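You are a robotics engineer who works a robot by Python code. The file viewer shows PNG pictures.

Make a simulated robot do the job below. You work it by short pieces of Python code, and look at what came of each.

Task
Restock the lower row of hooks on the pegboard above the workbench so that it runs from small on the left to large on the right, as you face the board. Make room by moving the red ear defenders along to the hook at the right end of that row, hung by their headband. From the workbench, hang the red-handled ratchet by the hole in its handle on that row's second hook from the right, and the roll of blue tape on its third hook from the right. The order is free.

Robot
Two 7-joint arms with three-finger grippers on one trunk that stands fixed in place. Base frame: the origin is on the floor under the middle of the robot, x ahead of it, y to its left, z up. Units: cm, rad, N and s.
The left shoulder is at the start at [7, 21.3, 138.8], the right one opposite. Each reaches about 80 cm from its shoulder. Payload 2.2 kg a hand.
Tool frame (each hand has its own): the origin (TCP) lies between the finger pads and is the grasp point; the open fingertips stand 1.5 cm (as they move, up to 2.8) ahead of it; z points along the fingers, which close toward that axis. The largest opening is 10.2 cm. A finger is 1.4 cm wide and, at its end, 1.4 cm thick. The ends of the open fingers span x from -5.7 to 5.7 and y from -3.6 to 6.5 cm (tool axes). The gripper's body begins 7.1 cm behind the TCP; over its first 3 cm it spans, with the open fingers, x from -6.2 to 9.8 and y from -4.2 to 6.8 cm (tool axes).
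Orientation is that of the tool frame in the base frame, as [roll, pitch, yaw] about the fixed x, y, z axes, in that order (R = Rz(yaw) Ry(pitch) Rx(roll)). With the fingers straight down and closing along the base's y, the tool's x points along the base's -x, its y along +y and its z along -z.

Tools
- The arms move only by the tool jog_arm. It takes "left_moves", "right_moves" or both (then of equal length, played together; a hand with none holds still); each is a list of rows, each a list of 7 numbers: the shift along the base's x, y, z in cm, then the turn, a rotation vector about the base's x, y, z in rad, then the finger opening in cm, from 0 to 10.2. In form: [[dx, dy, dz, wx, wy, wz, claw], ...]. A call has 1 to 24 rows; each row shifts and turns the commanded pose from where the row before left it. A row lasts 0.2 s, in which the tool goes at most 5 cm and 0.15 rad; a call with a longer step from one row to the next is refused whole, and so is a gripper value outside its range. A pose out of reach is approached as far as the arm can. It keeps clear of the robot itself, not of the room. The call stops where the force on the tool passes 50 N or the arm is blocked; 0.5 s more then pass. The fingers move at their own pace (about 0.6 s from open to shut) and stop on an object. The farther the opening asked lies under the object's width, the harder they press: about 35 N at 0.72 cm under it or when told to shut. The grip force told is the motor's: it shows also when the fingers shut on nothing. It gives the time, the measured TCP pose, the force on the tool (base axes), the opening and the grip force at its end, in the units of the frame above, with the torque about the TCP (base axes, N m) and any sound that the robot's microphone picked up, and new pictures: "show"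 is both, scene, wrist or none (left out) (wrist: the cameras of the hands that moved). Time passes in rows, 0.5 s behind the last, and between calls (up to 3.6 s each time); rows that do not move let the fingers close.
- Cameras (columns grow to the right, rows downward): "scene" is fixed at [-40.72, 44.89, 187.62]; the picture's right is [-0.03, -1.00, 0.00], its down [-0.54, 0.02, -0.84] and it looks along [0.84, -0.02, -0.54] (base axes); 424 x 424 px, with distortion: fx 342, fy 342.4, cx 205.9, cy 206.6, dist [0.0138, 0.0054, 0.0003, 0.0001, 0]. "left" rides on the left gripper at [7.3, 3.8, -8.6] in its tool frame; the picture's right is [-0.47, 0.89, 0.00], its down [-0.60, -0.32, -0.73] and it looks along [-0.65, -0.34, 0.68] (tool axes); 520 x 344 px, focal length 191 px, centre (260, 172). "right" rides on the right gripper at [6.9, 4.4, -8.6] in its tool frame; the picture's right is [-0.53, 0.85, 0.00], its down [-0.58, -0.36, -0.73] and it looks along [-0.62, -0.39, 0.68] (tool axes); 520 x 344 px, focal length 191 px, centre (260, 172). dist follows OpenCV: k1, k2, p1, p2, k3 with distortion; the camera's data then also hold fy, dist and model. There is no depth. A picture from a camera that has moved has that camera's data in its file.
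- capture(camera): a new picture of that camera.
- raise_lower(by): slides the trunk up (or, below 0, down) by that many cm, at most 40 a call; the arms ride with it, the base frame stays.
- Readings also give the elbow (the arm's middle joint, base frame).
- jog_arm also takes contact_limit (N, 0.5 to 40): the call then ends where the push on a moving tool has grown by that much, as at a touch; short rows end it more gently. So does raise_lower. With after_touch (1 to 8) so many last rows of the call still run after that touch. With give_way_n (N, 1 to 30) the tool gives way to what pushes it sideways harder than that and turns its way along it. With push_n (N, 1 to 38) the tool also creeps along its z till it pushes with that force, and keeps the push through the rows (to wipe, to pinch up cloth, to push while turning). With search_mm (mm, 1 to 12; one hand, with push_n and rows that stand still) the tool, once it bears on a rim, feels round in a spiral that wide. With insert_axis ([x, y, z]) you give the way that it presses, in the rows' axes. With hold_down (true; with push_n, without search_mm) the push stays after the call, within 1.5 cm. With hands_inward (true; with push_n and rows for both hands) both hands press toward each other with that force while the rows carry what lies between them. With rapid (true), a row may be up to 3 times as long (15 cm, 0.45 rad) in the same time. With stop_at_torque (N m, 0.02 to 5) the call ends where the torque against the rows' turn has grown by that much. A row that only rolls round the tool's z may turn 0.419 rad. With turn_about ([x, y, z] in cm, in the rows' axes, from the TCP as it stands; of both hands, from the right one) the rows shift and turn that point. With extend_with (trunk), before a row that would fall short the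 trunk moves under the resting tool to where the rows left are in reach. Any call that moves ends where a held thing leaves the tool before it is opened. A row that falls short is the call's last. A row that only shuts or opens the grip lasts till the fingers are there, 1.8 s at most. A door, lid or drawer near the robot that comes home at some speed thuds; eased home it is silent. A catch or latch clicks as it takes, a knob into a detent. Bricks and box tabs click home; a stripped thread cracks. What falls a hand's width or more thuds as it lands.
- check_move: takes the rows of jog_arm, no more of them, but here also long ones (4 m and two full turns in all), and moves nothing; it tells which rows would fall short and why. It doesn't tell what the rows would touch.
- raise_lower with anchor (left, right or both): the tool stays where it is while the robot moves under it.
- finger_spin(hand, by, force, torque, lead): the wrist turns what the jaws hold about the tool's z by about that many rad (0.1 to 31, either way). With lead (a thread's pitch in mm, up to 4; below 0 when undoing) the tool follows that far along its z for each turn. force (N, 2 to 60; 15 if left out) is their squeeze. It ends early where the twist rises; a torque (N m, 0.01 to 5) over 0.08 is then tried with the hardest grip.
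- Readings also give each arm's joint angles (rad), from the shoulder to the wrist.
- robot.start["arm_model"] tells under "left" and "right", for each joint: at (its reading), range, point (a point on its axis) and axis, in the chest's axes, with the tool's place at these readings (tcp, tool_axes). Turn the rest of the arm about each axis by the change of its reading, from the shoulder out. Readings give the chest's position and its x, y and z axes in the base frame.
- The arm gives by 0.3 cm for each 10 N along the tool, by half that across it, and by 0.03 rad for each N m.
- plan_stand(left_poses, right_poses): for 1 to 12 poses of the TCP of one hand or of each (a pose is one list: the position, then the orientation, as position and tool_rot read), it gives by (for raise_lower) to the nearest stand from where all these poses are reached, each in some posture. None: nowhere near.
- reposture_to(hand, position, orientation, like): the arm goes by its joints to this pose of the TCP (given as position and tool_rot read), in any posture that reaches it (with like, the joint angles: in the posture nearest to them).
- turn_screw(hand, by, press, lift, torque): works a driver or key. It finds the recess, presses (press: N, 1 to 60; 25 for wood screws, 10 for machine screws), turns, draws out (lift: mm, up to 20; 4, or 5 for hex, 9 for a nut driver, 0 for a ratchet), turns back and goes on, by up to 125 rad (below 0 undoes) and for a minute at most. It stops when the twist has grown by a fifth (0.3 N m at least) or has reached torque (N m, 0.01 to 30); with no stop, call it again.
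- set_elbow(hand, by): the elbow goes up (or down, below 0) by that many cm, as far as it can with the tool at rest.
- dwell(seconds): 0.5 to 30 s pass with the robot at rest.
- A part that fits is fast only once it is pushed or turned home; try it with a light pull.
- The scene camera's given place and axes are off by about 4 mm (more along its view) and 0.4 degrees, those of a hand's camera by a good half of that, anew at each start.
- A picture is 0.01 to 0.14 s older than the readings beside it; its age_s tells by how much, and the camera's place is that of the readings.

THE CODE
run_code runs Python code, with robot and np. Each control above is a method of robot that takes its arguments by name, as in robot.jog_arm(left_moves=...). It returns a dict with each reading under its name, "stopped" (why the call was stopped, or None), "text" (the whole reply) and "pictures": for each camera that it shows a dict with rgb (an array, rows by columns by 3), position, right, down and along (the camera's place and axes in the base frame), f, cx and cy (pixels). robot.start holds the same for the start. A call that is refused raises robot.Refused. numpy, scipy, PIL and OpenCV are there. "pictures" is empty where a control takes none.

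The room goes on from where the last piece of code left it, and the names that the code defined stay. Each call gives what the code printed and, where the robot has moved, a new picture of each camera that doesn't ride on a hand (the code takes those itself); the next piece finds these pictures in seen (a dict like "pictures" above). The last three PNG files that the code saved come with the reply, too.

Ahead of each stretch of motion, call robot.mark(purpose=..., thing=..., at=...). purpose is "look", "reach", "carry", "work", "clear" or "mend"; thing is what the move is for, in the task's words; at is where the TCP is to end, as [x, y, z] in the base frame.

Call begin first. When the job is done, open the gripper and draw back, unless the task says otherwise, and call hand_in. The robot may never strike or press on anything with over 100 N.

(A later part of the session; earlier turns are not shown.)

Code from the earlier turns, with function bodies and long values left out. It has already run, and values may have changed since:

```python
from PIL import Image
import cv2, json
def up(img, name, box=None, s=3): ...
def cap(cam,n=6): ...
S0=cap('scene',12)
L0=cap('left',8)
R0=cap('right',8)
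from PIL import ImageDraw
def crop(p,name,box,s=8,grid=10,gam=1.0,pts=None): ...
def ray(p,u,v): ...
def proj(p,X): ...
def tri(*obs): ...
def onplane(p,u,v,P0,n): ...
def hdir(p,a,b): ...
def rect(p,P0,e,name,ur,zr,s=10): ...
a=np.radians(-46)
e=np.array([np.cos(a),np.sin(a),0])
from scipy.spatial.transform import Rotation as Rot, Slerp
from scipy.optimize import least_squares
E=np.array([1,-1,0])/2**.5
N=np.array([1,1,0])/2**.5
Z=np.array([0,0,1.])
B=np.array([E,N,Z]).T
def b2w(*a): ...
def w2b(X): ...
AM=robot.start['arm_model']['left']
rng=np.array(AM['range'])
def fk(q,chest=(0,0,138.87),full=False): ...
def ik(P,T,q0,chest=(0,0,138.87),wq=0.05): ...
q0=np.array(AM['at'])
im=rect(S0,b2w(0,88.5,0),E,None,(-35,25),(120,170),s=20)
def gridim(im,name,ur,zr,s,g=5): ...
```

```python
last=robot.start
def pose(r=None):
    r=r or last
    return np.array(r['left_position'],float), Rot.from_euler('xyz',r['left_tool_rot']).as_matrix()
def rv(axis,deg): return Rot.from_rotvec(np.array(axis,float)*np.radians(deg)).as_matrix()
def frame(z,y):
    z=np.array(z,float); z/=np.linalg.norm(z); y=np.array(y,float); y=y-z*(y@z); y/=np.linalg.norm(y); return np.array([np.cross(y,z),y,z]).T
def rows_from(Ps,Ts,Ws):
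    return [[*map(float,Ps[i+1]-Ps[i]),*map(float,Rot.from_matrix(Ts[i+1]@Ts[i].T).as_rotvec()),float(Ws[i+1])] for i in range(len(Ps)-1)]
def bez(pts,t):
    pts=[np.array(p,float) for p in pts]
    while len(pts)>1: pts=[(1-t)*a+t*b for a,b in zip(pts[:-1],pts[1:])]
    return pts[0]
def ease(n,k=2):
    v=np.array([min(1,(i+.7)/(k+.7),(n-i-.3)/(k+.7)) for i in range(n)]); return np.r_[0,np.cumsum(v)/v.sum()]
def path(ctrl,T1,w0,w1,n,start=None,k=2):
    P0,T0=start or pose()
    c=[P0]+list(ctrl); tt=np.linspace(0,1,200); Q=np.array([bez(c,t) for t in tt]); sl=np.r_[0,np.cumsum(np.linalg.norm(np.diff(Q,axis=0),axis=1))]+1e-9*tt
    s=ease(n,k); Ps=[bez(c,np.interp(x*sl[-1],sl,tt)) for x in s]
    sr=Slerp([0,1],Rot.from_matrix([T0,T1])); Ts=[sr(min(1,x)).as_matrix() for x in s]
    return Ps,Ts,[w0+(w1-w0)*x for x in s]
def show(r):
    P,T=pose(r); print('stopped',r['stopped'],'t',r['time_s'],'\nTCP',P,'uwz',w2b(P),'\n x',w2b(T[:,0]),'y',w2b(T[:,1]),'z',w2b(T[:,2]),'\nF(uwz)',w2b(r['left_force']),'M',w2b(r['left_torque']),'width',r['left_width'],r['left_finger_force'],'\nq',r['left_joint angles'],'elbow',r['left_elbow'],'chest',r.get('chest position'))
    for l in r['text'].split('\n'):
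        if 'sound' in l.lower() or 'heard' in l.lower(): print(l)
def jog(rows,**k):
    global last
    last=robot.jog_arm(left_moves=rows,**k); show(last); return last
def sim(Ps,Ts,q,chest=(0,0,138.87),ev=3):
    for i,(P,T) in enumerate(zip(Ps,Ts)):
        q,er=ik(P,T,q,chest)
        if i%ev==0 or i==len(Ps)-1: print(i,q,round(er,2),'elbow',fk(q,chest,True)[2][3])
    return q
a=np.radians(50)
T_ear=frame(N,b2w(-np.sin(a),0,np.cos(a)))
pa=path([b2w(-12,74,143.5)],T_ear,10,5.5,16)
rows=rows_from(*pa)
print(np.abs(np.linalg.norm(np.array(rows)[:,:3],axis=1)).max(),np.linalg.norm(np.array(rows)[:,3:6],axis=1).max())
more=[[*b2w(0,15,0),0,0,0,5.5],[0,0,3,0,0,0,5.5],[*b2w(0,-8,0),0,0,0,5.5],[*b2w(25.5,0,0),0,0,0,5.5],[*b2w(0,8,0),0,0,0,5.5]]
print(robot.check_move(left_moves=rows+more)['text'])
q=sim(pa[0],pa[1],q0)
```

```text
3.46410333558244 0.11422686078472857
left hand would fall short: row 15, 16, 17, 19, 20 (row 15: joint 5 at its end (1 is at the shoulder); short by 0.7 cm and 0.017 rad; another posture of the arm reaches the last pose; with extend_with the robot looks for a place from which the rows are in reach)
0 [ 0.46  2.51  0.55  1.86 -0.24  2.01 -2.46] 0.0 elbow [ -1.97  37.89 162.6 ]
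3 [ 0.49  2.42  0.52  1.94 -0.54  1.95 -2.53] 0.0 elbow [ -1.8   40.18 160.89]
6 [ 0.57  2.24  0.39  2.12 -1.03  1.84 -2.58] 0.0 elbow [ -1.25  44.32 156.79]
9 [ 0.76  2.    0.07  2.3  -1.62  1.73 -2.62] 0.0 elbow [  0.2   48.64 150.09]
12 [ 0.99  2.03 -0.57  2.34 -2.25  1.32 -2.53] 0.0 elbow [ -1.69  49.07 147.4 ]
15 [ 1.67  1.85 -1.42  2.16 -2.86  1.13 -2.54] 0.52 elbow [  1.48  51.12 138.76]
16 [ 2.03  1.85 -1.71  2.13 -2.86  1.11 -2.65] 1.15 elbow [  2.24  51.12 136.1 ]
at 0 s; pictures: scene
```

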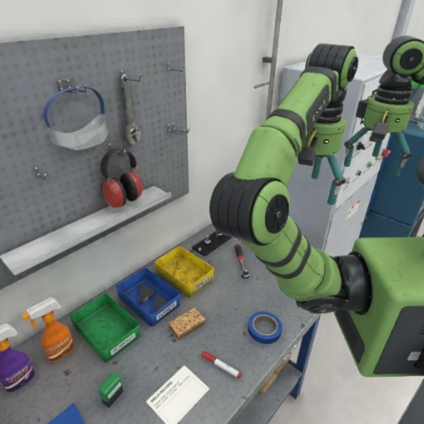

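```python
def sols(P,T,cz=138.87,n=60,seed=0):
    rs=np.random.RandomState(seed); out=[]
    for i in range(n):
        q,er=ik(P,T,rng[:,0]+rs.rand(7)*(rng[:,1]-rng[:,0]),(0,0,cz),wq=0.01)
        if er<0.1:
            m=np.min(np.minimum(q-rng[:,0],rng[:,1]-q))
            if m>0.12 and all(np.abs(q-o[0]).max()>0.4 for o in out): out.append((q,fk(q,(0,0,cz),True)[2][3],m))
    out.sort(key=lambda o:(o[0][5]>0,o[1][2]))
    for q,el,m in out: print('  ',q,'el',np.round(el),round(m,2))
    return out
Tdown=frame([0,0,-1],[0,1,0])
def Trat(pitch): # tool z pitched down by pitch deg, -x up
    return rv(E,-pitch)@frame(N,-E)
print(w2b(Trat(0)[:,0]))
keys={'pre':(b2w(-12,74,143.5),T_ear,138.87),'A':(b2w(-12,89,143.5),T_ear,138.87),'B':(b2w(13.5,89,143.5),T_ear,138.87),
'C':(np.array([69,26.7,92.]),rv([0,1,0],-15)@Tdown,114),'D':(b2w(-8,82,143),Trat(45),138.87),'E':(b2w(-8,89,139),Trat(-15),138.87),'F':(np.array([30,23,92.]),Tdown,138.87),'G':(b2w(-33,90,139),T_ear,138.87)}
for k,v in keys.items():
    print(k); sols(*v,n=40)
```

```text
[ 0.  0. -1.]
pre
   [ 0.76  0.27  0.82  2.14  0.   -1.28 -1.08] el [ 28.  31. 119.] 0.38
   [ 0.21  0.81  0.65  2.14  0.12 -1.23 -0.28] el [ 13.  44. 120.] 0.38
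   [ 1.19 -0.03  1.11  2.14 -0.09 -1.26 -1.66] el [ 35.  23. 129.] 0.37
   [ 1.28  1.87 -1.18  2.14  0.16 -1.08  0.82] el [  1.  51. 142.] 0.38
   [ 1.91 -0.17  1.67  2.14 -0.17 -1.15 -2.5 ] el [ 36.  19. 149.] 0.23
   [ 0.65  2.03 -0.77  2.14  0.13 -1.03  1.15] el [  2.  49. 149.] 0.38
   [ 0.1   2.44 -0.66  2.14  0.04 -0.98  1.81] el [  7.  42. 161.] 0.13
   [ 2.63  0.12  2.21  2.14 -0.12 -1.02  2.84] el [ 23.  27. 164.] 0.16
A
   [ 0.95  0.5   0.71  1.41  0.01 -0.84 -1.03] el [ 29.  37. 126.] 0.9
   [ 0.6   1.02  0.21  1.41  0.12 -0.8  -0.17] el [ 18.  47. 128.] 1.1
   [ 1.26  0.26  1.07  1.41 -0.07 -0.83 -1.58] el [ 35.  31. 132.] 0.66
   [ 0.89  1.45 -0.64  1.41  0.16 -0.73  0.51] el [ 13.  51. 137.] 1.1
   [ 1.32  1.49 -1.14  1.41  0.15 -0.72  0.6 ] el [ 12.  51. 139.] 1.08
   [ 1.71  1.49 -1.57  1.41  0.15 -0.71  0.66] el [ 12.  51. 140.] 1.0
   [ 1.84  0.15  1.71  1.41 -0.15 -0.75 -2.46] el [ 35.  29. 146.] 0.54
B
   [ 1.15  0.25  0.22  1.03 -0.75 -0.72 -0.2 ] el [ 35.  29. 130.] 0.65
   [ 1.16  0.51 -0.28  1.03 -0.49 -0.89  0.12] el [ 33.  35. 131.] 0.91
   [ 1.37 -0.08  0.96  1.03 -1.06 -0.38 -0.7 ] el [ 37.  21. 135.] 0.32
   [ 1.44  0.78 -1.1   1.03 -0.11 -1.    0.56] el [ 30.  41. 137.] 0.99
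   [ 1.68 -0.17  1.61  1.03 -0.59 -0.08 -1.79] el [ 37.  19. 142.] 0.23
   [ 1.74  0.81 -1.73  1.03  0.14 -0.99  0.83] el [ 30.  41. 142.] 0.84
   [ 1.74 -0.16  1.72  1.03  0.08 -0.07 -2.55] el [ 37.  19. 143.] 0.24
   [ 1.86 -0.13  1.98  1.03  1.   -0.15  2.57] el [ 36.  20. 146.] 0.27
   [ 2.05  0.01  2.44  1.03  1.06 -0.38  2.06] el [ 35.  24. 151.] 0.13
   [1.2  0.12 0.46 1.03 2.27 0.62 2.78] el [ 36.  26. 130.] 0.22
   [ 1.55 -0.15  1.33  1.03  2.08  0.2   2.09] el [ 37.  19. 139.] 0.25
   [ 1.89 -0.11  2.04  1.03 -2.1   0.18 -0.68] el [ 36.  20. 147.] 0.29
C
   [ 1.25  0.22 -0.38  0.66  0.43 -1.6   0.05] el [ 36.  27. 107.] 0.41
   [ 1.3  -0.11  0.69  0.66 -0.63 -1.56 -0.31] el [ 37.  20. 108.] 0.29
   [ 1.32  0.32 -0.79  0.66  0.82 -1.52  0.16] el [ 36.  29. 109.] 0.49
   [ 1.48 -0.21  1.35  0.66 -1.24 -1.38 -0.44] el [ 37.  18. 112.] 0.19
   [ 1.72  0.36 -2.15  0.66  2.02 -1.12  0.22] el [ 36.  30. 117.] 0.42
   [ 1.28 -0.07  0.56  0.66  2.64  1.59  2.87] el [ 37.  21. 108.] 0.13
   [ 1.55 -0.22  1.57  0.66  1.7   1.31  2.69] el [ 37.  17. 113.] 0.18
   [ 1.79 -0.11  2.43  0.66  0.84  1.04  2.78] el [ 37.  20. 118.] 0.13
D
   [ 1.3   0.96 -0.18  1.23  0.37 -1.77  0.28] el [ 25.  46. 137.] 0.23
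   [ 1.4   0.49  0.5   1.23 -0.45 -1.75 -0.24] el [ 33.  37. 137.] 0.26
   [ 1.49  1.16 -0.68  1.23  0.72 -1.65  0.49] el [ 21.  48. 140.] 0.36
   [-0.85  1.89  1.27  1.23  1.14 -1.4   0.68] el [ 17.  49. 146.] 0.3
   [ 1.83  0.13  1.22  1.23 -1.27 -1.3  -0.62] el [ 35.  28. 148.] 0.53
   [-0.52  1.96  0.75  1.23  1.32 -1.26  0.73] el [ 15.  48. 149.] 0.6
   [-0.28  2.24  0.09  1.23  1.76 -0.94  0.74] el [ 15.  45. 156.] 0.33
   [ 2.47  0.2   2.14  1.23 -2.38 -0.64 -0.42] el [ 26.  30. 161.] 0.43
   [ 1.33  1.02 -0.3   1.23 -2.67  1.75 -2.8 ] el [ 24.  47. 138.] 0.19
   [1.55 0.31 0.78 1.23 2.34 1.61 2.7 ] el [ 35.  32. 140.] 0.3
   [ 1.96  1.26 -1.4   1.23 -2.15  1.49 -2.52] el [ 18.  49. 144.] 0.48
   [-0.79  1.9   1.19  1.23 -1.98  1.38 -2.46] el [ 16.  49. 147.] 0.36
   [2.   0.09 1.46 1.23 1.64 1.12 2.48] el [ 34.  27. 152.] 0.49
   [-0.27  2.28  0.03  1.23 -1.32  0.9  -2.42] el [ 15.  44. 157.] 0.29
   [2.32 0.13 1.91 1.23 1.13 0.79 2.56] el [ 29.  28. 158.] 0.44
   [2.5  0.22 2.19 1.23 0.67 0.61 2.77] el [ 26.  30. 161.] 0.23
E
   [ 0.67  0.49  0.59  1.36 -0.09 -0.34  0.04] el [ 25.  37. 120.] 0.89
   [ 0.59  0.61  0.45  1.36 -0.32 -0.37  0.46] el [ 23.  40. 120.] 1.01
   [ 0.81  0.33  0.8   1.36  0.27 -0.36 -0.61] el [ 29.  33. 121.] 0.74
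   [ 0.47  0.94  0.08  1.36 -0.58 -0.54  1.24] el [ 17.  46. 125.] 1.15
   [ 1.11  0.15  1.18  1.36  0.57 -0.52 -1.42] el [ 34.  28. 127.] 0.55
   [ 0.77  1.32 -0.73  1.36 -0.55 -0.78  1.83] el [ 15.  50. 134.] 1.15
   [ 1.41  1.39 -1.56  1.36 -0.49 -0.86  2.02] el [ 15.  50. 138.] 0.98
   [ 1.87  0.21  2.13  1.36  0.39 -0.95 -2.51] el [ 35.  30. 146.] 0.44
   [ 0.49  0.83  0.21  1.36  2.61  0.47 -2.12] el [ 19.  44. 123.] 0.26
   [ 0.5   1.16 -0.24  1.36  2.55  0.67 -1.57] el [ 16.  49. 129.] 0.31
   [ 1.37  0.09  1.51  1.36 -2.55  0.68  1.3 ] el [ 36.  27. 133.] 0.31
   [ 1.    1.36 -1.05  1.36  2.62  0.82 -1.23] el [ 15.  50. 135.] 0.25
   [-1.01  1.84  0.65  1.36  2.73  0.94 -0.91] el [ 16.  50. 142.] 0.13
F
   [-0.24 -0.07  0.11  2.08 -0.04 -1.83 -0.13] el [  3.  20. 109.] 0.18
   [-0.22  0.37 -0.2   2.08  0.31 -1.77  0.35] el [  4.  32. 111.] 0.24
   [-0.02  0.77 -0.6   2.08  0.6  -1.56  0.77] el [  9.  41. 116.] 0.43
   [ 0.48  1.01 -1.27  2.08  0.77 -1.29  1.1 ] el [ 16.  45. 123.] 0.43
   [ 0.94  1.02 -1.82  2.08  0.83 -1.11  1.29] el [ 21.  46. 128.] 0.43
   [-0.12  0.64 -0.44  2.08 -2.63  1.64 -2.51] el [  7.  38. 114.] 0.23
   [ 0.76  1.03 -1.6   2.08 -2.33  1.18 -1.93] el [ 19.  46. 126.] 0.43
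G
   [ 0.39  1.08  0.82  0.99  0.87 -0.57 -1.17] el [ 14.  49. 128.] 0.96
   [ 0.86  0.88  1.06  0.99  0.57 -0.8  -1.58] el [ 21.  46. 129.] 0.96
   [-0.28  1.32  0.78  1.    1.03 -0.26 -0.64] el [  7.  51. 133.] 0.87
   [ 1.54  0.75  1.55  0.99  0.02 -0.96 -2.24] el [ 27.  44. 138.] 0.76
   [ 1.63  1.7  -1.61  0.99  0.15 -0.08  0.7 ] el [  6.  52. 139.] 0.86
   [ 1.19  1.71 -1.29  0.99 -0.49 -0.09  1.46] el [  6.  52. 140.] 0.86
   [ 0.81  1.73 -1.03  0.99 -0.84 -0.13  1.93] el [  6.  51. 142.] 0.83
   [ 0.15  1.86 -0.75  0.99 -1.03 -0.3   2.49] el [  8.  51. 146.] 0.51
   [ 2.19  0.85  2.01  0.99 -0.5  -0.83 -2.86] el [ 22.  46. 148.] 0.14
   [ 0.78  0.91  1.01  1.   -2.52  0.76  1.63] el [ 20.  47. 128.] 0.35
   [ 0.33  1.81 -0.8   1.    2.12  0.24 -0.79] el [  7.  51. 144.] 0.75
   [2.2  0.85 2.01 1.   2.64 0.83 0.28] el [ 22.  46. 148.] 0.22
   [-0.18  1.98 -0.76  1.    2.18  0.45 -0.4 ] el [ 11.  50. 148.] 0.59
at 0 s; pictures: none, as the robot has not moved
```

```python
Ppre=b2w(-12,75,143.5)
for like in [[0.76,0.27,0.82,2.14,0,-1.28,-1.08],[0.21,0.81,0.65,2.14,0.12,-1.23,-0.28],[0.1,1.2,0.3,2.14,0.15,-1.2,0.2],[0.5,1.6,-0.4,2.14,0.15,-1.1,0.6],[1.28,1.87,-1.18,2.14,0.16,-1.08,0.82],[0.65,2.03,-0.77,2.14,0.13,-1.03,1.15]]:
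    q1,er=ik(Ppre,T_ear,np.array(like)); print(q1,er)
    tot=0;rot=0;pp=None
    for t in np.linspace(0,1,7):
        P,T,pts=fk(q0+(q1-q0)*t,full=True)
        if pp is not None: tot+=np.linalg.norm(P-pp[0]); rot+=Rot.from_matrix(T@pp[1].T).magnitude()
        pp=(P,T); print('    ',np.round(P),T[:,2],'el',np.round(pts[3]))
    print('  len',tot,rot)
```

```text
[ 0.77  0.28  0.82  2.1   0.   -1.25 -1.08] 7.430893690541661e-06
     [ 17.  23. 156.] [ 0. -0. -1.] el [ -2.  38. 163.]
     [ 22.  18. 160.] [ 0.31 -0.65 -0.69] el [  0.  46. 155.]
     [ 22.  20. 172.] [ 0.32 -0.95  0.06] el [  5.  51. 147.]
     [ 21.  33. 180.] [ 0.16 -0.62  0.77] el [ 11.  51. 137.]
     [ 23.  51. 178.] [0.12 0.1  0.99] el [ 17.  48. 129.]
     [ 32.  64. 163.] [0.35 0.69 0.63] el [ 23.  41. 123.]
     [ 45.  62. 144.] [ 0.71  0.71 -0.  ] el [ 28.  32. 120.]
  len 99.27912082283277 5.3141711751034535
[ 0.23  0.82  0.63  2.1   0.12 -1.21 -0.28] 8.38497496957958e-06
     [ 17.  23. 156.] [ 0. -0. -1.] el [ -2.  38. 163.]
     [ 24.  18. 158.] [ 0.24 -0.59 -0.77] el [  1.  44. 158.]
     [ 29.  17. 167.] [ 0.37 -0.92 -0.17] el [  5.  49. 151.]
     [ 34.  25. 175.] [ 0.45 -0.75  0.48] el [  8.  51. 144.]
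     [ 38.  41. 175.] [ 0.57 -0.2   0.8 ] el [ 10.  51. 136.]
     [ 43.  55. 164.] [0.69 0.41 0.6 ] el [ 12.  49. 128.]
     [ 45.  62. 143.] [ 0.71  0.71 -0.  ] el [ 14.  45. 121.]
  len 87.92685662525092 5.195277683986889
[-0.05  1.03  0.67  2.1   0.15 -1.17  0.03] 0.00012684283853916836
     [ 17.  23. 156.] [ 0. -0. -1.] el [ -2.  38. 163.]
     [ 25.  17. 157.] [ 0.21 -0.56 -0.8 ] el [  2.  43. 159.]
     [ 31.  16. 164.] [ 0.35 -0.9  -0.27] el [  5.  48. 154.]
     [ 37.  22. 172.] [ 0.51 -0.79  0.33] el [  8.  51. 147.]
     [ 43.  36. 172.] [ 0.69 -0.3   0.66] el [  9.  52. 140.]
     [ 46.  52. 162.] [0.79 0.31 0.52] el [ 10.  51. 132.]
     [ 45.  62. 144.] [ 0.71  0.71 -0.  ] el [  9.  48. 125.]
  len 86.25855859447127 5.2031820426888755
[ 0.73  1.97 -0.8   2.1   0.14 -1.02  1.07] 0.00022602704375306094
     [ 17.  23. 156.] [ 0. -0. -1.] el [ -2.  38. 163.]
     [ 26.  20. 156.] [ 0.27 -0.44 -0.86] el [ -2.  40. 161.]
     [ 35.  22. 159.] [ 0.56 -0.66 -0.5 ] el [ -2.  43. 158.]
     [ 43.  29. 162.] [ 0.83 -0.55 -0.12] el [ -1.  45. 156.]
     [ 48.  40. 160.] [ 0.98 -0.18  0.12] el [ -0.  47. 153.]
     [ 49.  52. 154.] [0.95 0.3  0.14] el [  1.  49. 150.]
     [ 45.  62. 144.] [ 0.71  0.71 -0.  ] el [  2.  50. 147.]
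  len 70.7677770237865 5.511817249197851
[ 1.28  1.85 -1.18  2.1   0.16 -1.06  0.81] 8.692485920100165e-06
     [ 17.  23. 156.] [ 0. -0. -1.] el [ -2.  38. 163.]
     [ 25.  21. 157.] [ 0.32 -0.47 -0.82] el [ -4.  41. 159.]
     [ 33.  25. 162.] [ 0.64 -0.67 -0.38] el [ -4.  44. 156.]
     [ 40.  33. 165.] [ 0.86 -0.51  0.06] el [ -4.  47. 152.]
     [ 44.  45. 163.] [ 0.95 -0.1   0.29] el [ -3.  49. 148.]
     [ 46.  56. 155.] [0.9  0.36 0.24] el [ -1.  50. 144.]
     [ 45.  62. 143.] [0.71 0.71 0.  ] el [  2.  51. 142.]
  len 68.65332946958671 5.4609040978083945
[ 0.64  2.01 -0.75  2.1   0.13 -1.01  1.14] 1.1595726449791679e-05
     [ 17.  23. 156.] [ 0. -0. -1.] el [ -2.  38. 163.]
     [ 26.  20. 156.] [ 0.26 -0.43 -0.86] el [ -2.  40. 161.]
     [ 35.  21. 159.] [ 0.55 -0.65 -0.53] el [ -1.  43. 159.]
     [ 44.  28. 161.] [ 0.82 -0.55 -0.16] el [ -0.  45. 157.]
     [ 49.  40. 159.] [ 0.98 -0.19  0.08] el [  0.  47. 154.]
     [ 49.  52. 153.] [0.95 0.29 0.11] el [  1.  48. 152.]
     [ 45.  62. 143.] [0.71 0.71 0.  ] el [  2.  50. 149.]
  len 71.07921073782481 5.530247781733889
at 0 s; pictures: none, as the robot has not moved
```

```python
robot.mark(purpose='reach',thing='red ear defenders',at=list(map(float,b2w(-12,89,143.5))))
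def eul(T): return list(map(float,Rot.from_matrix(T).as_euler('xyz')))
try:
    last=robot.reposture_to(hand='left',position=list(map(float,Ppre)),orientation=eul(T_ear),like=[0.2,1.0,0.4,2.1,0.15,-1.17,0.0])
    show(last)
    L1=cap('left'); S1=cap('scene'); crop(L1,'a.png',(0,0,520,344),s=3,grid=20)
except robot.Refused as ex: print(ex)
```

```text
stopped None t 4.5 
TCP [ 44.63  61.53 143.5 ] uwz [-11.95  75.07 143.5 ] 
 x [-0.64  0.   -0.77] y [-0.77 -0.    0.64] z [0. 1. 0.] 
F(uwz) [ 0.64  0.49 -0.3 ] M [ 0.01 -0.02  0.  ] width 9.99 0.1 
q [0.641, 2.005, -0.745, 2.094, 0.134, -1.012, 1.133] elbow [2.34, 49.47, 148.66] chest [0.07, 0.09, 138.65]
at 5 s; pictures: scene, a.png
```

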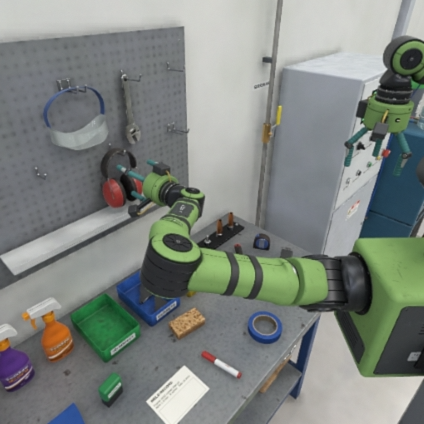

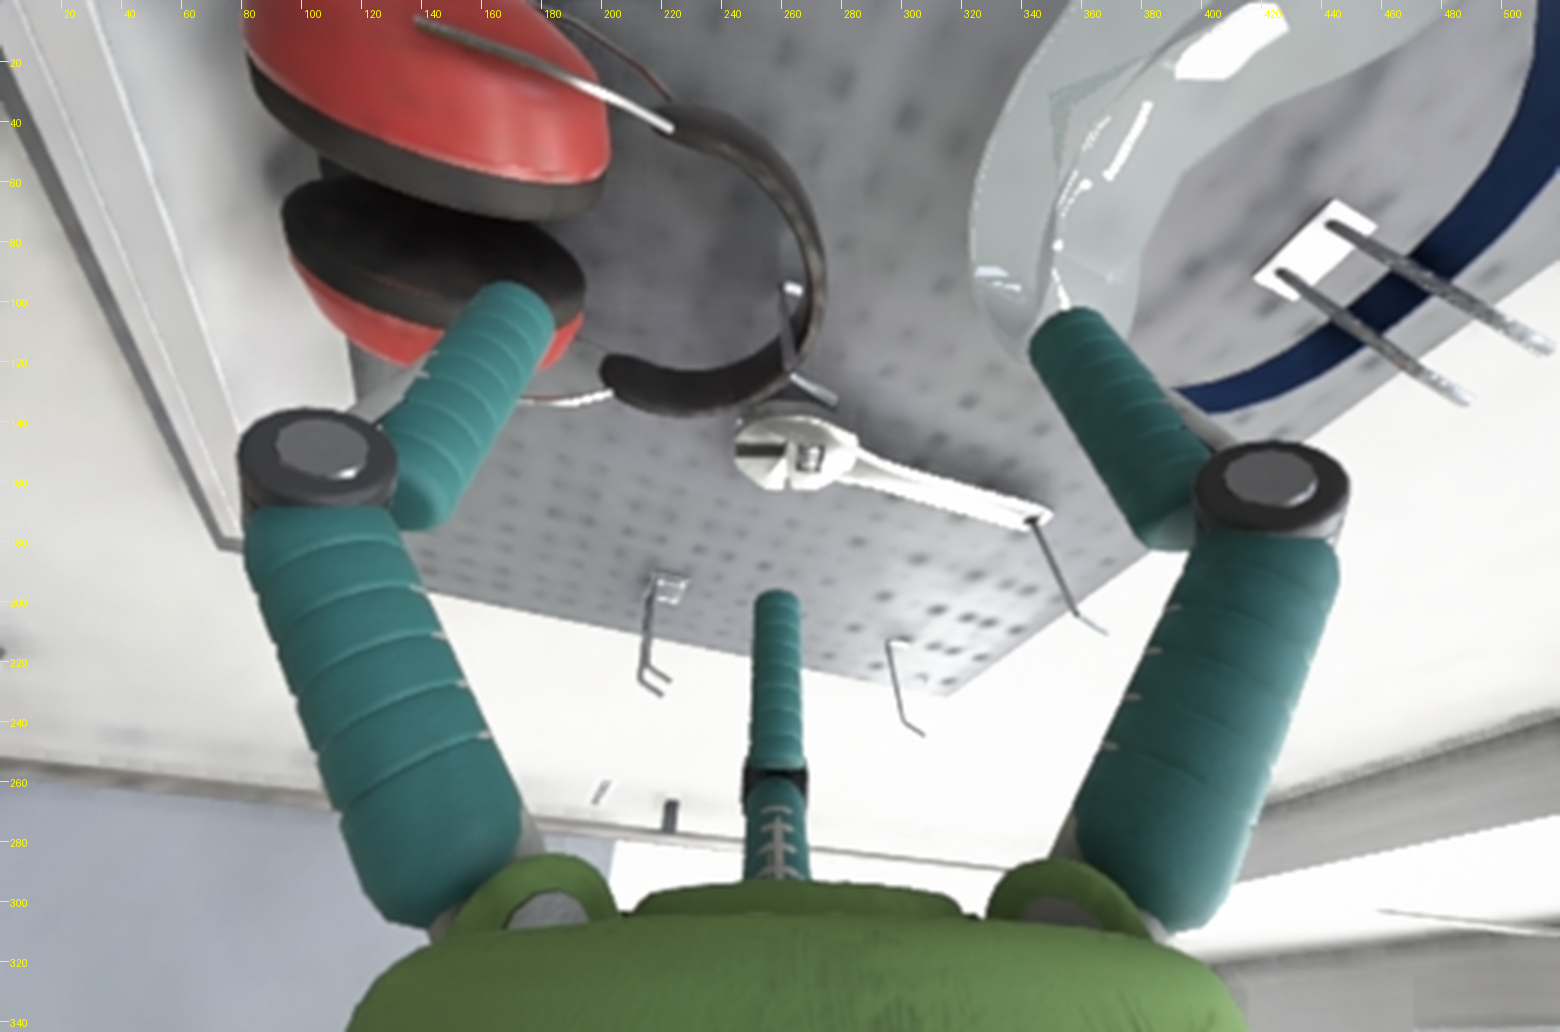

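```python
crop(L1,'a.png',(185,20,305,150),s=9)
crop(L1,'b.png',(195,160,380,255),s=8)
crop(S0,'c.png',(110,15,200,90),s=12)
```

```text
at 5 s; pictures: a.png, b.png, c.png
```

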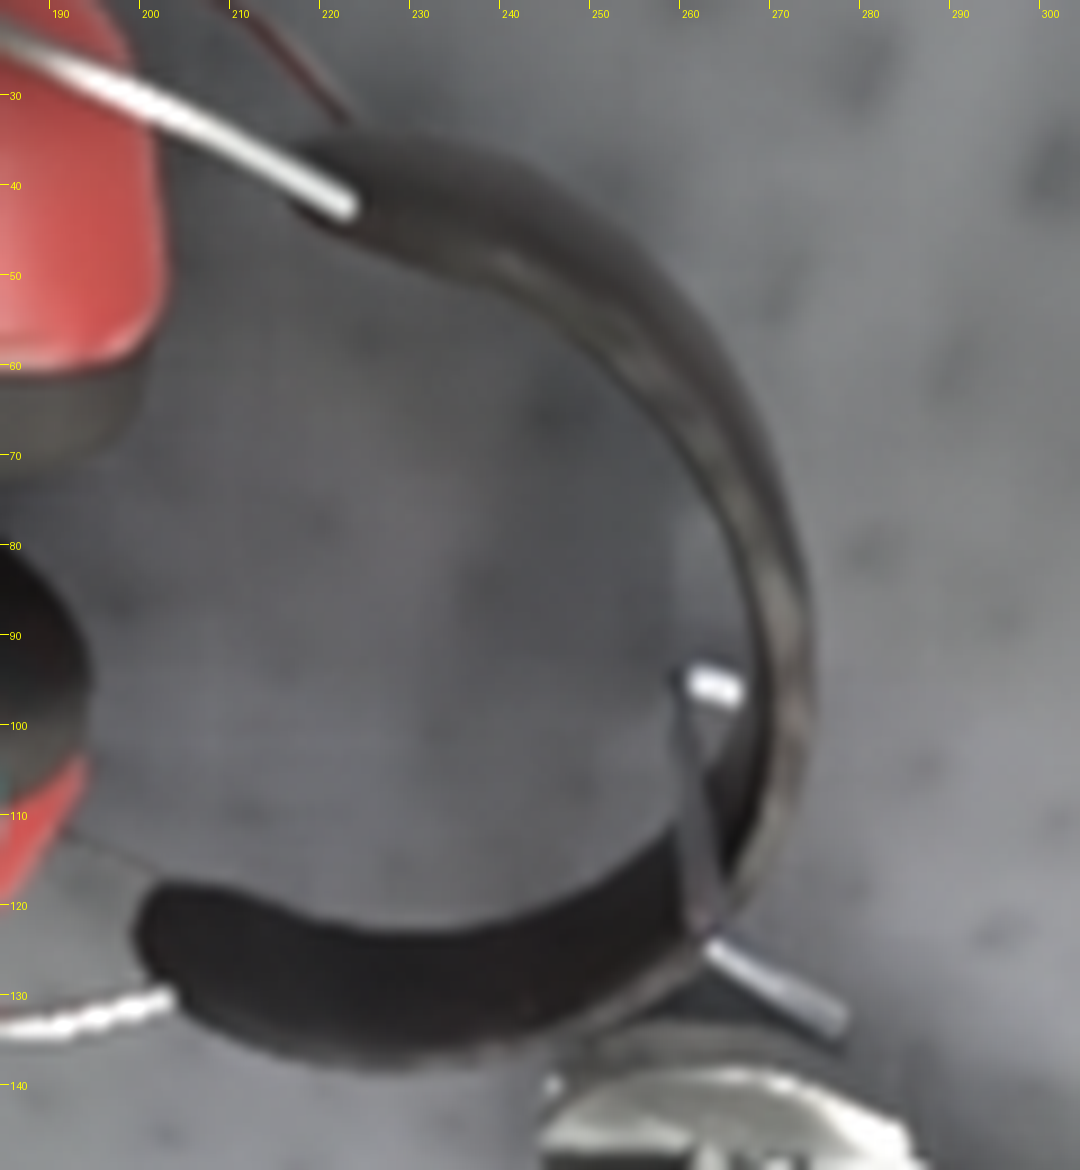

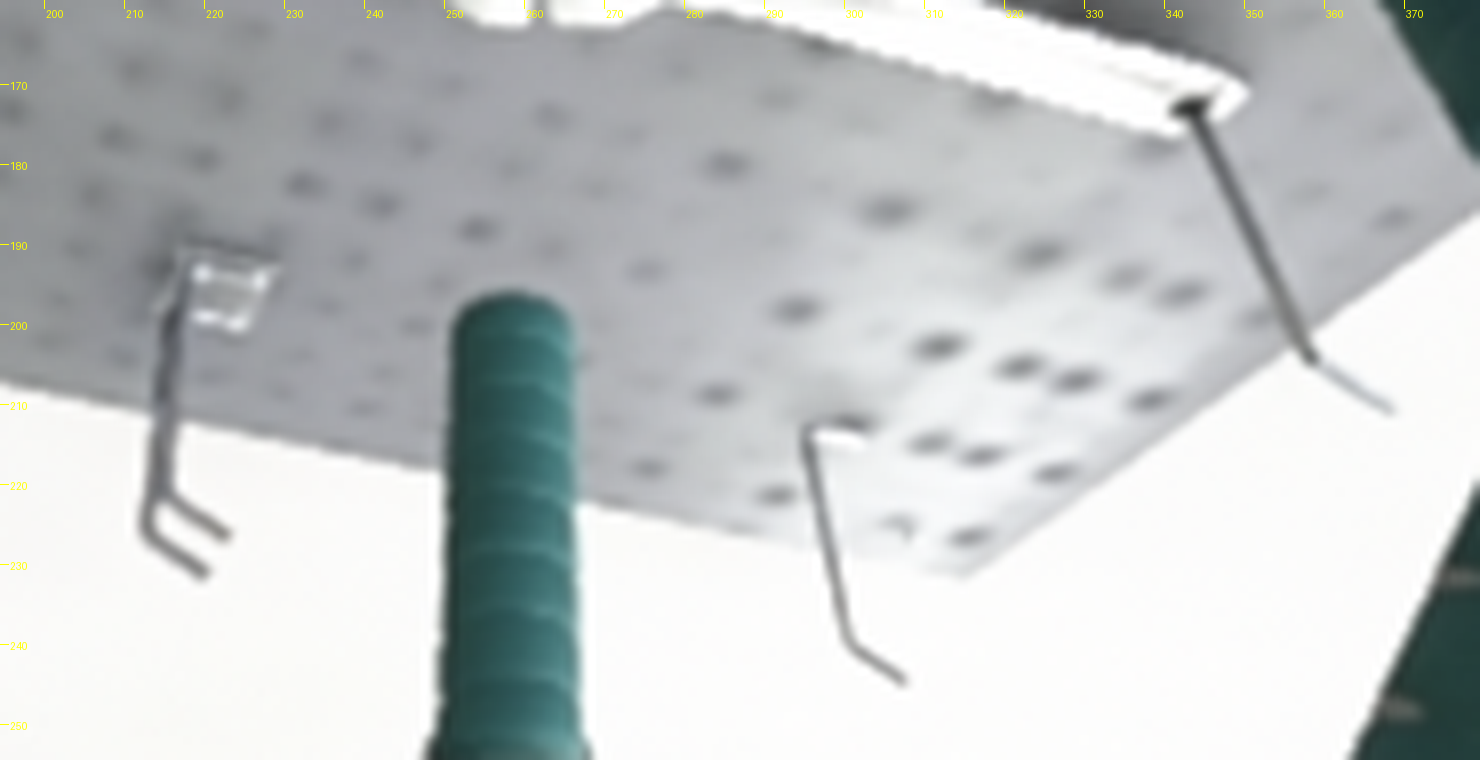

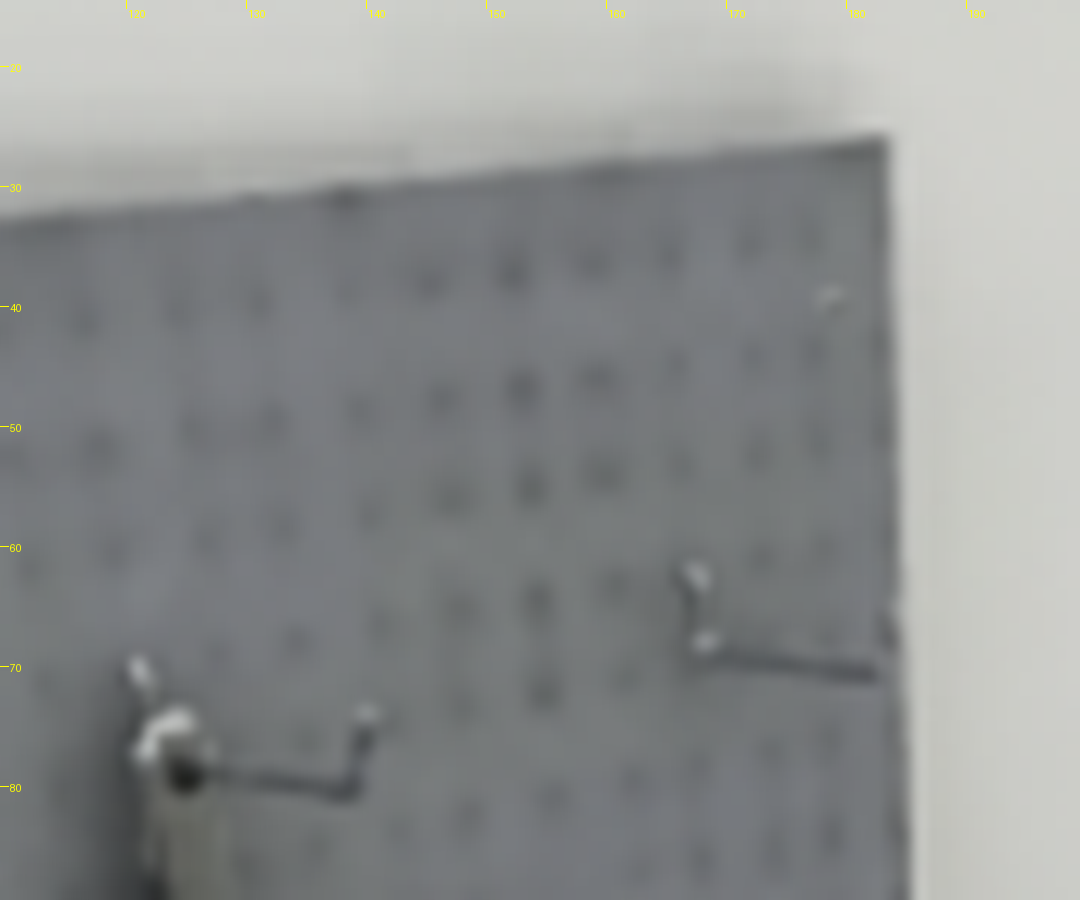

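```python
V={'S':(S0,'s'),'L0':(L0,'l'),'R0':(R0,'r'),'L1':(L1,'l')}
OBS={
'h3topL':{'S':(168.3,124.2),'L0':(491,252.3),'L1':(227,194.3)},
'h3topR':{'S':(173,122.5),'L0':(481,255.7),'L1':(224,200)},
'h3tipR':{'S':(188.5,128.3),'L0':(458.3,253),'L1':(220,231)},
'h3tipL':{'S':(184,129.5),'L0':(468.3,249.7),'L1':(222.7,226.3)},
'h3bendR':{'S':(186.8,131.8),'L0':(456.3,246.3),'L1':(212.8,226)},
'h3bendL':{'S':(182,133.7),'L0':(465.5,242),'L1':(215,221)},
'shelf':{'S':(153,185.3),'L0':(465.5,166)},
'boardBR':{'S':(188.5,192.3),'R0':(478.5,122.5)},
'boardTR':{'S':(183.6,25.6),'L1':(315,231.5)},
'spot':{'S':(256.7,277.7),'L0':(299.6,119.6),'R0':(339.3,66.7)},
'spot2':{'S':(244,332.7),'L0':(298,50)},
'spot3':{'S':(302.3,324.8),'L0':(249.6,85.5)},
'hole':{'S':(237,244.6),'L0':(324.2,146.4),'R0':(368.4,102.2)},
'head':{'S':(245.2,273),'L0':(310.7,118.7),'R0':(354.4,63.7)},
'collar':{'S':(240.3,257.3),'L0':(318.6,134.7),'R0':(361.6,85.2)},
'tape':{'S':(264.5,324.6),'L0':(281.8,66.3)},
'h2tip':{'S':(124.3,150.5),'L1':(277.5,133)},
'h2bend':{'S':(123.3,154.8),'L1':(263,124)},
'wrtip':{'S':(140.2,74.2),'L1':(368.3,210.7)},
'wrbend':{'S':(138.8,80.6),'L1':(358.6,204.6)},
'wrhole':{'S':(124.8,78.9),'L1':(343,172.8)},
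'u3knee':{'S':(168,69),'L1':(295.5,213.8)},
'u3bend':{'S':(182.7,70.8),'L1':(300.6,240)},
'wireL':{'S':(107.8,178),'L1':(223,42.5)},
'wireR':{'S':(136,167),'L1':(203,130.5)},
}
def corr(p,kind,cal=None):
    c=(cal if cal is not None else CAL)[kind]; M=np.array([p['right'],p['down'],p['along']]).T
    u,_,vt=np.linalg.svd(M); M=u@vt
    M2=M@Rot.from_rotvec(c[3:6]).as_matrix(); q=dict(p); q['position']=p['position']+M@c[:3]; q['right'],q['down'],q['along']=M2.T
    if kind!='s': q['cx']=p['cx']-.5; q['cy']=p['cy']-.5
    return q
CAL={k:np.zeros(6) for k in 'slr'}
def BA(verbose=True,extra=None):
    global CAL,PT,C
    names=list(OBS)
    X0=[tri(*[(corr(*V[v]),*uv) for v,uv in OBS[n].items()])[0] for n in names]
    sg={'s':np.r_[.3,.3,.5,[np.radians(.35)]*3],'l':np.r_[.15,.15,.2,[np.radians(.2)]*3],'r':np.r_[.15,.15,.2,[np.radians(.2)]*3]}
    def f(x):
        cal={k:x[6*i:6*i+6]*sg[k] for i,k in enumerate('slr')}; cs={v:corr(p,k,cal) for v,(p,k) in V.items()}
        r=[x[:18]]; P={n:x[18+3*i:21+3*i] for i,n in enumerate(names)}
        for n in names:
            for v,uv in OBS[n].items(): r.append((proj(cs[v],P[n])-uv)/(0.35 if v=='S' else 0.5))
        if extra: r.append(extra(P))
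        return np.concatenate(r)
    s=least_squares(f,np.r_[np.zeros(18),np.ravel(X0)],loss='soft_l1',f_scale=2)
    CAL={k:s.x[6*i:6*i+6]*sg[k] for i,k in enumerate('slr')}; PT={n:s.x[18+3*i:21+3*i] for i,n in enumerate(names)}
    C={v:corr(*V[v]) for v in V}
    for k in CAL: print(k,CAL[k][:3],np.degrees(CAL[k][3:]))
    for n in names:
        if verbose is True or (verbose and any(n.startswith(x) for x in verbose)): print(n,PT[n],'uwz',w2b(PT[n]),{v:np.round(proj(C[v],PT[n])-uv,1).tolist() for v,uv in OBS[n].items()})
BA()
for nm,w in [('a.png',89)]:
    ims=[rect(C[v],b2w(0,w,0),E,None,(-20,4),(126,154),s=25) for v in ('S','L1')]
    gridim(ims[0],'a.png',(-20,4),(126,154),25,2); gridim(ims[1],'b.png',(-20,4),(126,154),25,2)
```

```text
s [-0.06 -0.04 -0.2 ] [-0.23  0.3  -0.1 ]
l [-0.05 -0.08  0.11] [ 0.23 -0.08 -0.09]
r [ 0.09  0.06 -0.  ] [-0.13  0.22  0.15]
h3topL [ 76.29  54.15 146.75] uwz [ 15.66  92.23 146.75] {'S': [0.1, 0.2], 'L0': [0.2, 0.3], 'L1': [-0.3, -0.0]}
h3topR [ 77.81  52.55 146.78] uwz [ 17.86  92.18 146.78] {'S': [0.2, 0.3], 'L0': [-0.1, 0.2], 'L1': [0.3, -0.3]}
h3tipR [ 72.26  47.08 146.87] uwz [ 17.81  84.39 146.87] {'S': [-0.1, -0.4], 'L0': [-0.1, -0.4], 'L1': [0.0, 0.1]}
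h3tipL [ 70.79  48.62 146.91] uwz [ 15.67  84.44 146.91] {'S': [-0.2, -0.1], 'L0': [-0.2, -0.2], 'L1': [0.1, 0.1]}
h3bendR [ 72.83  47.68 145.27] uwz [ 17.78  85.21 145.27] {'S': [0.0, 0.0], 'L0': [-0.1, -0.1], 'L1': [0.2, -0.1]}
h3bendL [ 71.21  49.27 145.18] uwz [ 15.52  85.19 145.18] {'S': [0.1, 0.1], 'L0': [0.1, 0.2], 'L1': [-0.0, -0.1]}
shelf [ 70.75  60.7  125.5 ] uwz [  7.1   92.95 125.5 ] {'S': [-0.0, -0.1], 'L0': [-0.0, -0.1]}
boardBR [ 82.51  47.9  115.41] uwz [ 24.48  92.22 115.41] {'S': [-0.0, -0.1], 'R0': [-0.1, -0.1]}
boardTR [ 83.22  48.06 176.8 ] uwz [ 24.87  92.83 176.8 ] {'S': [-0.1, -0.0], 'L1': [-0.1, 0.2]}
spot [57.46 21.15 90.44] uwz [25.68 55.58 90.44] {'S': [-0.0, -0.1], 'L0': [-0.1, -0.2], 'R0': [-0.0, 0.1]}
spot2 [32.07 29.41 90.45] uwz [ 1.88 43.47 90.45] {'S': [0.1, 0.0], 'L0': [0.1, 0.0]}
spot3 [34.71  9.11 90.43] uwz [18.1  30.98 90.43] {'S': [-0.0, -0.0], 'L0': [-0.1, 0.0]}
hole [75.76 27.06 92.46] uwz [34.43 72.7  92.46] {'S': [0.1, 0.0], 'L0': [0.3, 0.1], 'R0': [-0.1, -0.1]}
head [58.52 25.63 91.96] uwz [23.26 59.51 91.96] {'S': [0.1, 0.1], 'L0': [0.2, 0.3], 'R0': [0.1, -0.0]}
collar [67.96 26.42 91.88] uwz [29.37 66.73 91.88] {'S': [0.2, 0.2], 'L0': [-0.0, -0.3], 'R0': [0.6, 0.4]}
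tape [33.35 22.61 92.73] uwz [ 7.6  39.56 92.73] {'S': [-0.2, -0.0], 'L0': [-0.4, 0.0]}
h2tip [ 53.38  65.69 146.96] uwz [ -8.7   84.19 146.96] {'S': [0.1, -0.0], 'L1': [0.0, -0.1]}
h2bend [ 54.14  66.29 145.26] uwz [ -8.59  85.16 145.26] {'S': [0.2, -0.0], 'L1': [0.0, -0.1]}
wrtip [ 58.1   59.64 167.26] uwz [ -1.09  83.26 167.26] {'S': [-0.1, -0.0], 'L1': [-0.0, 0.1]}
wrbend [ 58.55  60.22 165.48] uwz [ -1.18  83.98 165.48] {'S': [0.1, 0.0], 'L1': [0.1, -0.1]}
wrhole [ 63.44  65.03 164.86] uwz [ -1.12  90.84 164.86] {'S': [-0.1, 0.0], 'L1': [-0.1, 0.2]}
u3knee [ 76.56  53.26 165.02] uwz [ 16.47  91.8  165.02] {'S': [0.1, 0.0], 'L1': [0.0, -0.1]}
u3bend [ 71.85  48.42 165.41] uwz [ 16.57  85.04 165.41] {'S': [-0.0, -0.0], 'L1': [-0.0, 0.0]}
wireL [ 51.32  71.26 139.03] uwz [-14.1   86.68 139.03] {'S': [0.1, -0.1], 'L1': [-0.0, -0.1]}
wireR [ 58.53  64.03 139.05] uwz [ -3.89  86.66 139.05] {'S': [-0.6, -0.0], 'L1': [-0.2, 0.3]}
at 5 s; pictures: a.png, b.png
```

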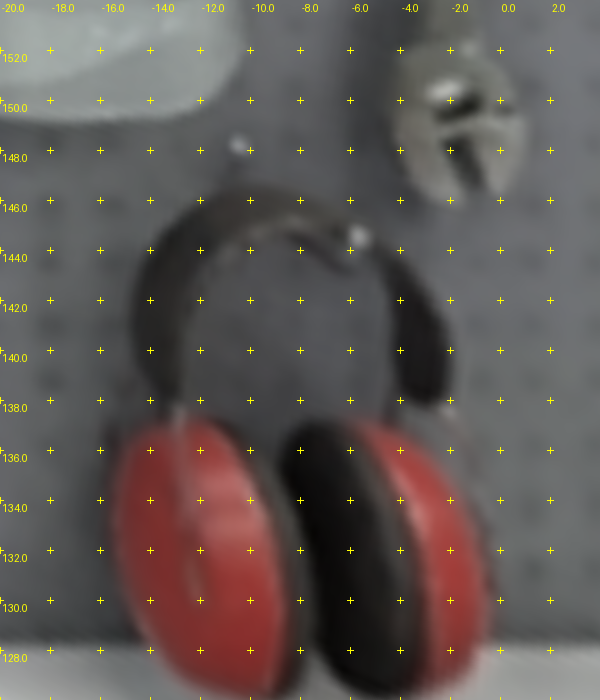

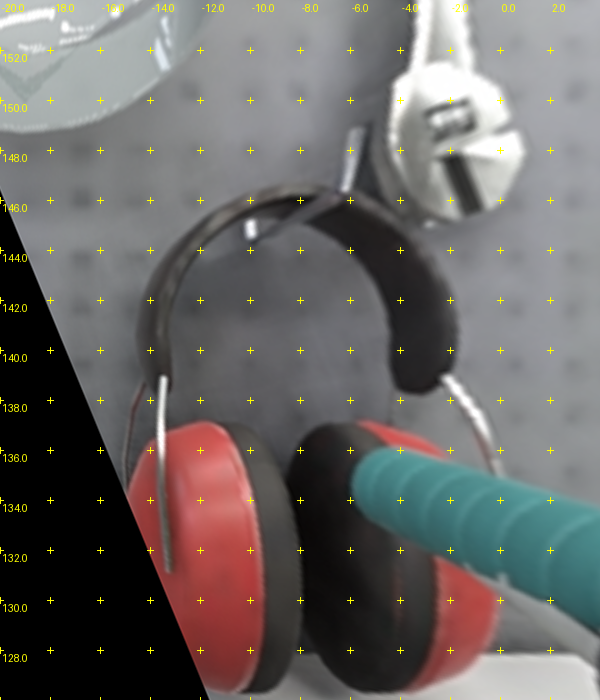

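```python
ims=[rect(C[v],b2w(0,86.7,0),E,None,(-19,1),(134,154),s=40) for v in ('S','L1')]
g=lambda im:(255*(im/255.)**.65).astype(np.uint8)
gridim(g(ims[0]),'a.png',(-19,1),(134,154),40,1); gridim(g(ims[1]),'b.png',(-19,1),(134,154),40,1)
print('rear wire L',w2b(onplane(C['L1'],223,33.5,b2w(-14.1,0,0),E)))
print('rear wire R',w2b(onplane(C['L1'],202,117,b2w(-3.9,0,0),E)),w2b(onplane(C['S'],130.5,166.5,b2w(-3.9,0,0),E)))
print('h2 knee',w2b(onplane(C['L1'],260.5,95.5,b2w(-8.65,0,0),E)))
for w in (84,86,88,90,92):
    print(w,[w2b(onplane(C['S'],*uv,b2w(0,w,0),N)) for uv in [(78,149.5),(100,142.5),(107.5,131)]],[w2b(onplane(C['L1'],*uv,b2w(0,w,0),N)) for uv in [(335,25),(323,70),(328,100),(341,119)]])
crop(L1,'c.png',(300,0,520,150),s=5)
```

```text
rear wire L [-14.1   89.36 138.67]
rear wire R [ -3.9   89.47 138.37] [ -3.9   89.39 138.29]
h2 knee [ -8.65  91.78 144.95]
84 [array([-22.67,  84.  , 151.67]), array([-16.12,  84.  , 151.68]), array([-13.31,  84.  , 154.19])] [array([-19.02,  84.  , 146.56]), array([-16.12,  84.  , 147.61]), array([-14.07,  84.  , 149.67]), array([-12.88,  84.  , 152.2 ])]
86 [array([-21.74,  86.  , 150.78]), array([-15.02,  86.  , 150.79]), array([-12.14,  86.  , 153.36])] [array([-18.96,  86.  , 147.27]), array([-15.72,  86.  , 148.44]), array([-13.43,  86.  , 150.74]), array([-12.11,  86.  , 153.56])]
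88 [array([-20.8 ,  88.  , 149.89]), array([-13.93,  88.  , 149.9 ]), array([-10.97,  88.  , 152.54])] [array([-18.89,  88.  , 147.99]), array([-15.32,  88.  , 149.28]), array([-12.8 ,  88.  , 151.81]), array([-11.34,  88.  , 154.92])]
90 [array([-19.86,  90.  , 149.  ]), array([-12.83,  90.  , 149.02]), array([ -9.8 ,  90.  , 151.71])] [array([-18.83,  90.  , 148.7 ]), array([-14.92,  90.  , 150.11]), array([-12.17,  90.  , 152.88]), array([-10.58,  90.  , 156.27])]
92 [array([-18.92,  92.  , 148.11]), array([-11.73,  92.  , 148.13]), array([ -8.63,  92.  , 150.88])] [array([-18.77,  92.  , 149.41]), array([-14.52,  92.  , 150.94]), array([-11.54,  92.  , 153.95]), array([ -9.81,  92.  , 157.63])]
at 5 s; pictures: a.png, b.png, c.png
```

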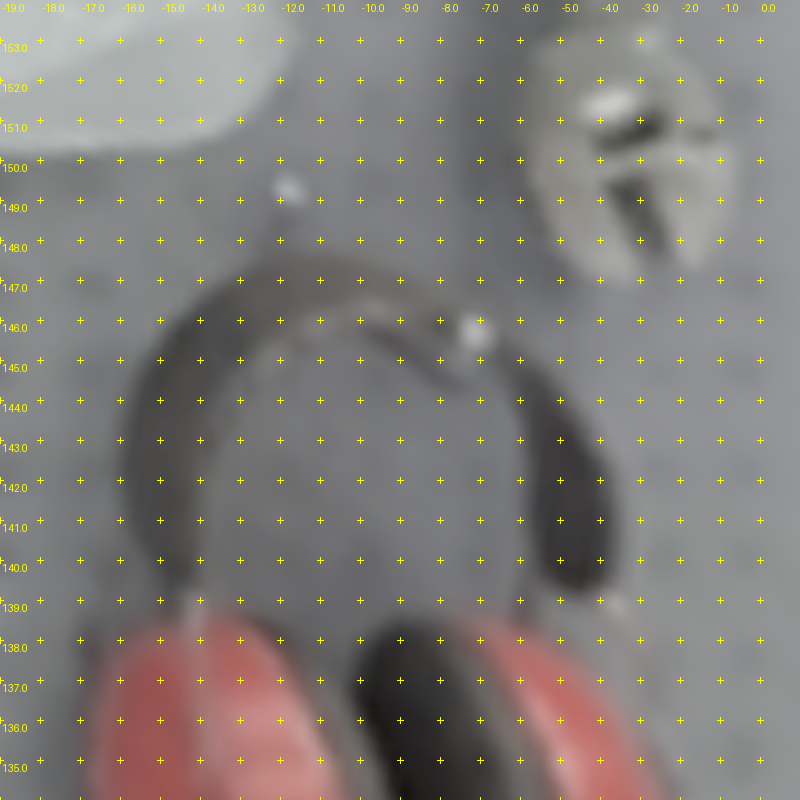

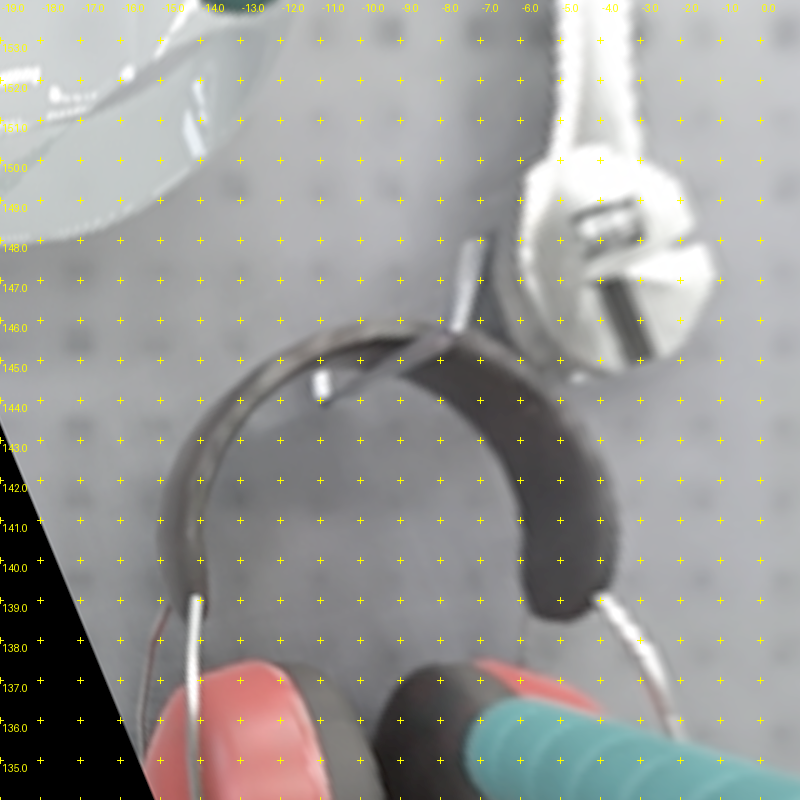

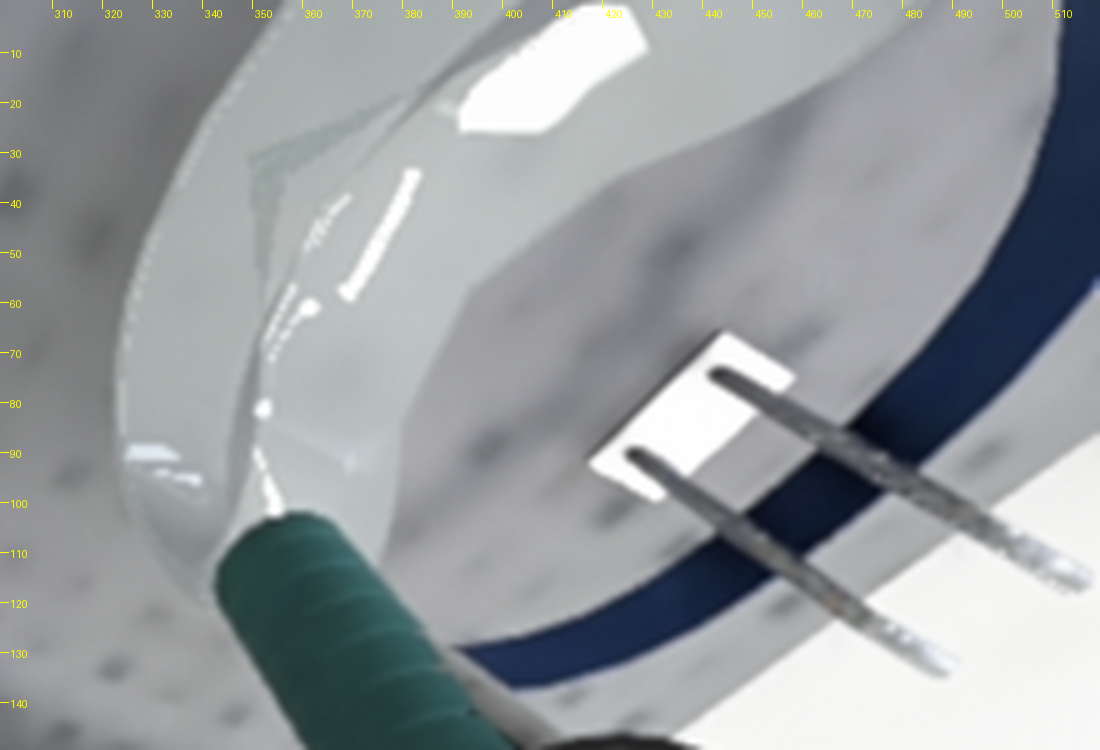

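```python
def dirb(deg): a=np.radians(deg); return b2w(np.sin(a),0,np.cos(a))
T_ear=frame(N,dirb(-118))
G_ear=b2w(-9.0,87.0,140.3)+5.67*dirb(-58)
print(w2b(G_ear))
pa=path([G_ear-5*N],T_ear,10,4.5,10,k=1); rows=rows_from(*pa)
more=[[*b2w(0,5,0),0,0,0,4.5],[0,0,2.6,0,0,0,4.5],[*b2w(0,-8,0),0,0,0,4.5],[*b2w(25.5,0,0),0,0,0,4.5],[*b2w(0,8,0),0,0,0,4.5]]
t=robot.check_move(left_moves=rows+more)['text']; print(t)
if 'short' not in t or 'no row' in t:
    robot.mark(purpose='reach',thing='red ear defenders',at=list(map(float,G_ear)))
    jog(rows); L2=cap('left'); crop(L2,'a.png',(0,0,520,344),s=3,grid=20)
```

```text
[-13.81  87.   143.3 ]
every row is in reach
stopped None t 6.9 
TCP [ 48.07  67.61 143.3 ] uwz [-13.82  81.8  143.3 ] 
 x [ 0.47 -0.   -0.88] y [-0.88  0.   -0.47] z [ 0.  1. -0.] 
F(uwz) [0.14 0.28 0.2 ] M [0.01 0.02 0.02] width 4.27 0.1 
q [0.96, 1.763, -0.911, 1.782, 0.152, -0.841, 2.011] elbow [4.86, 51.53, 141.88] chest [0.08, 0.12, 138.65]
at 7 s; pictures: scene, a.png
```

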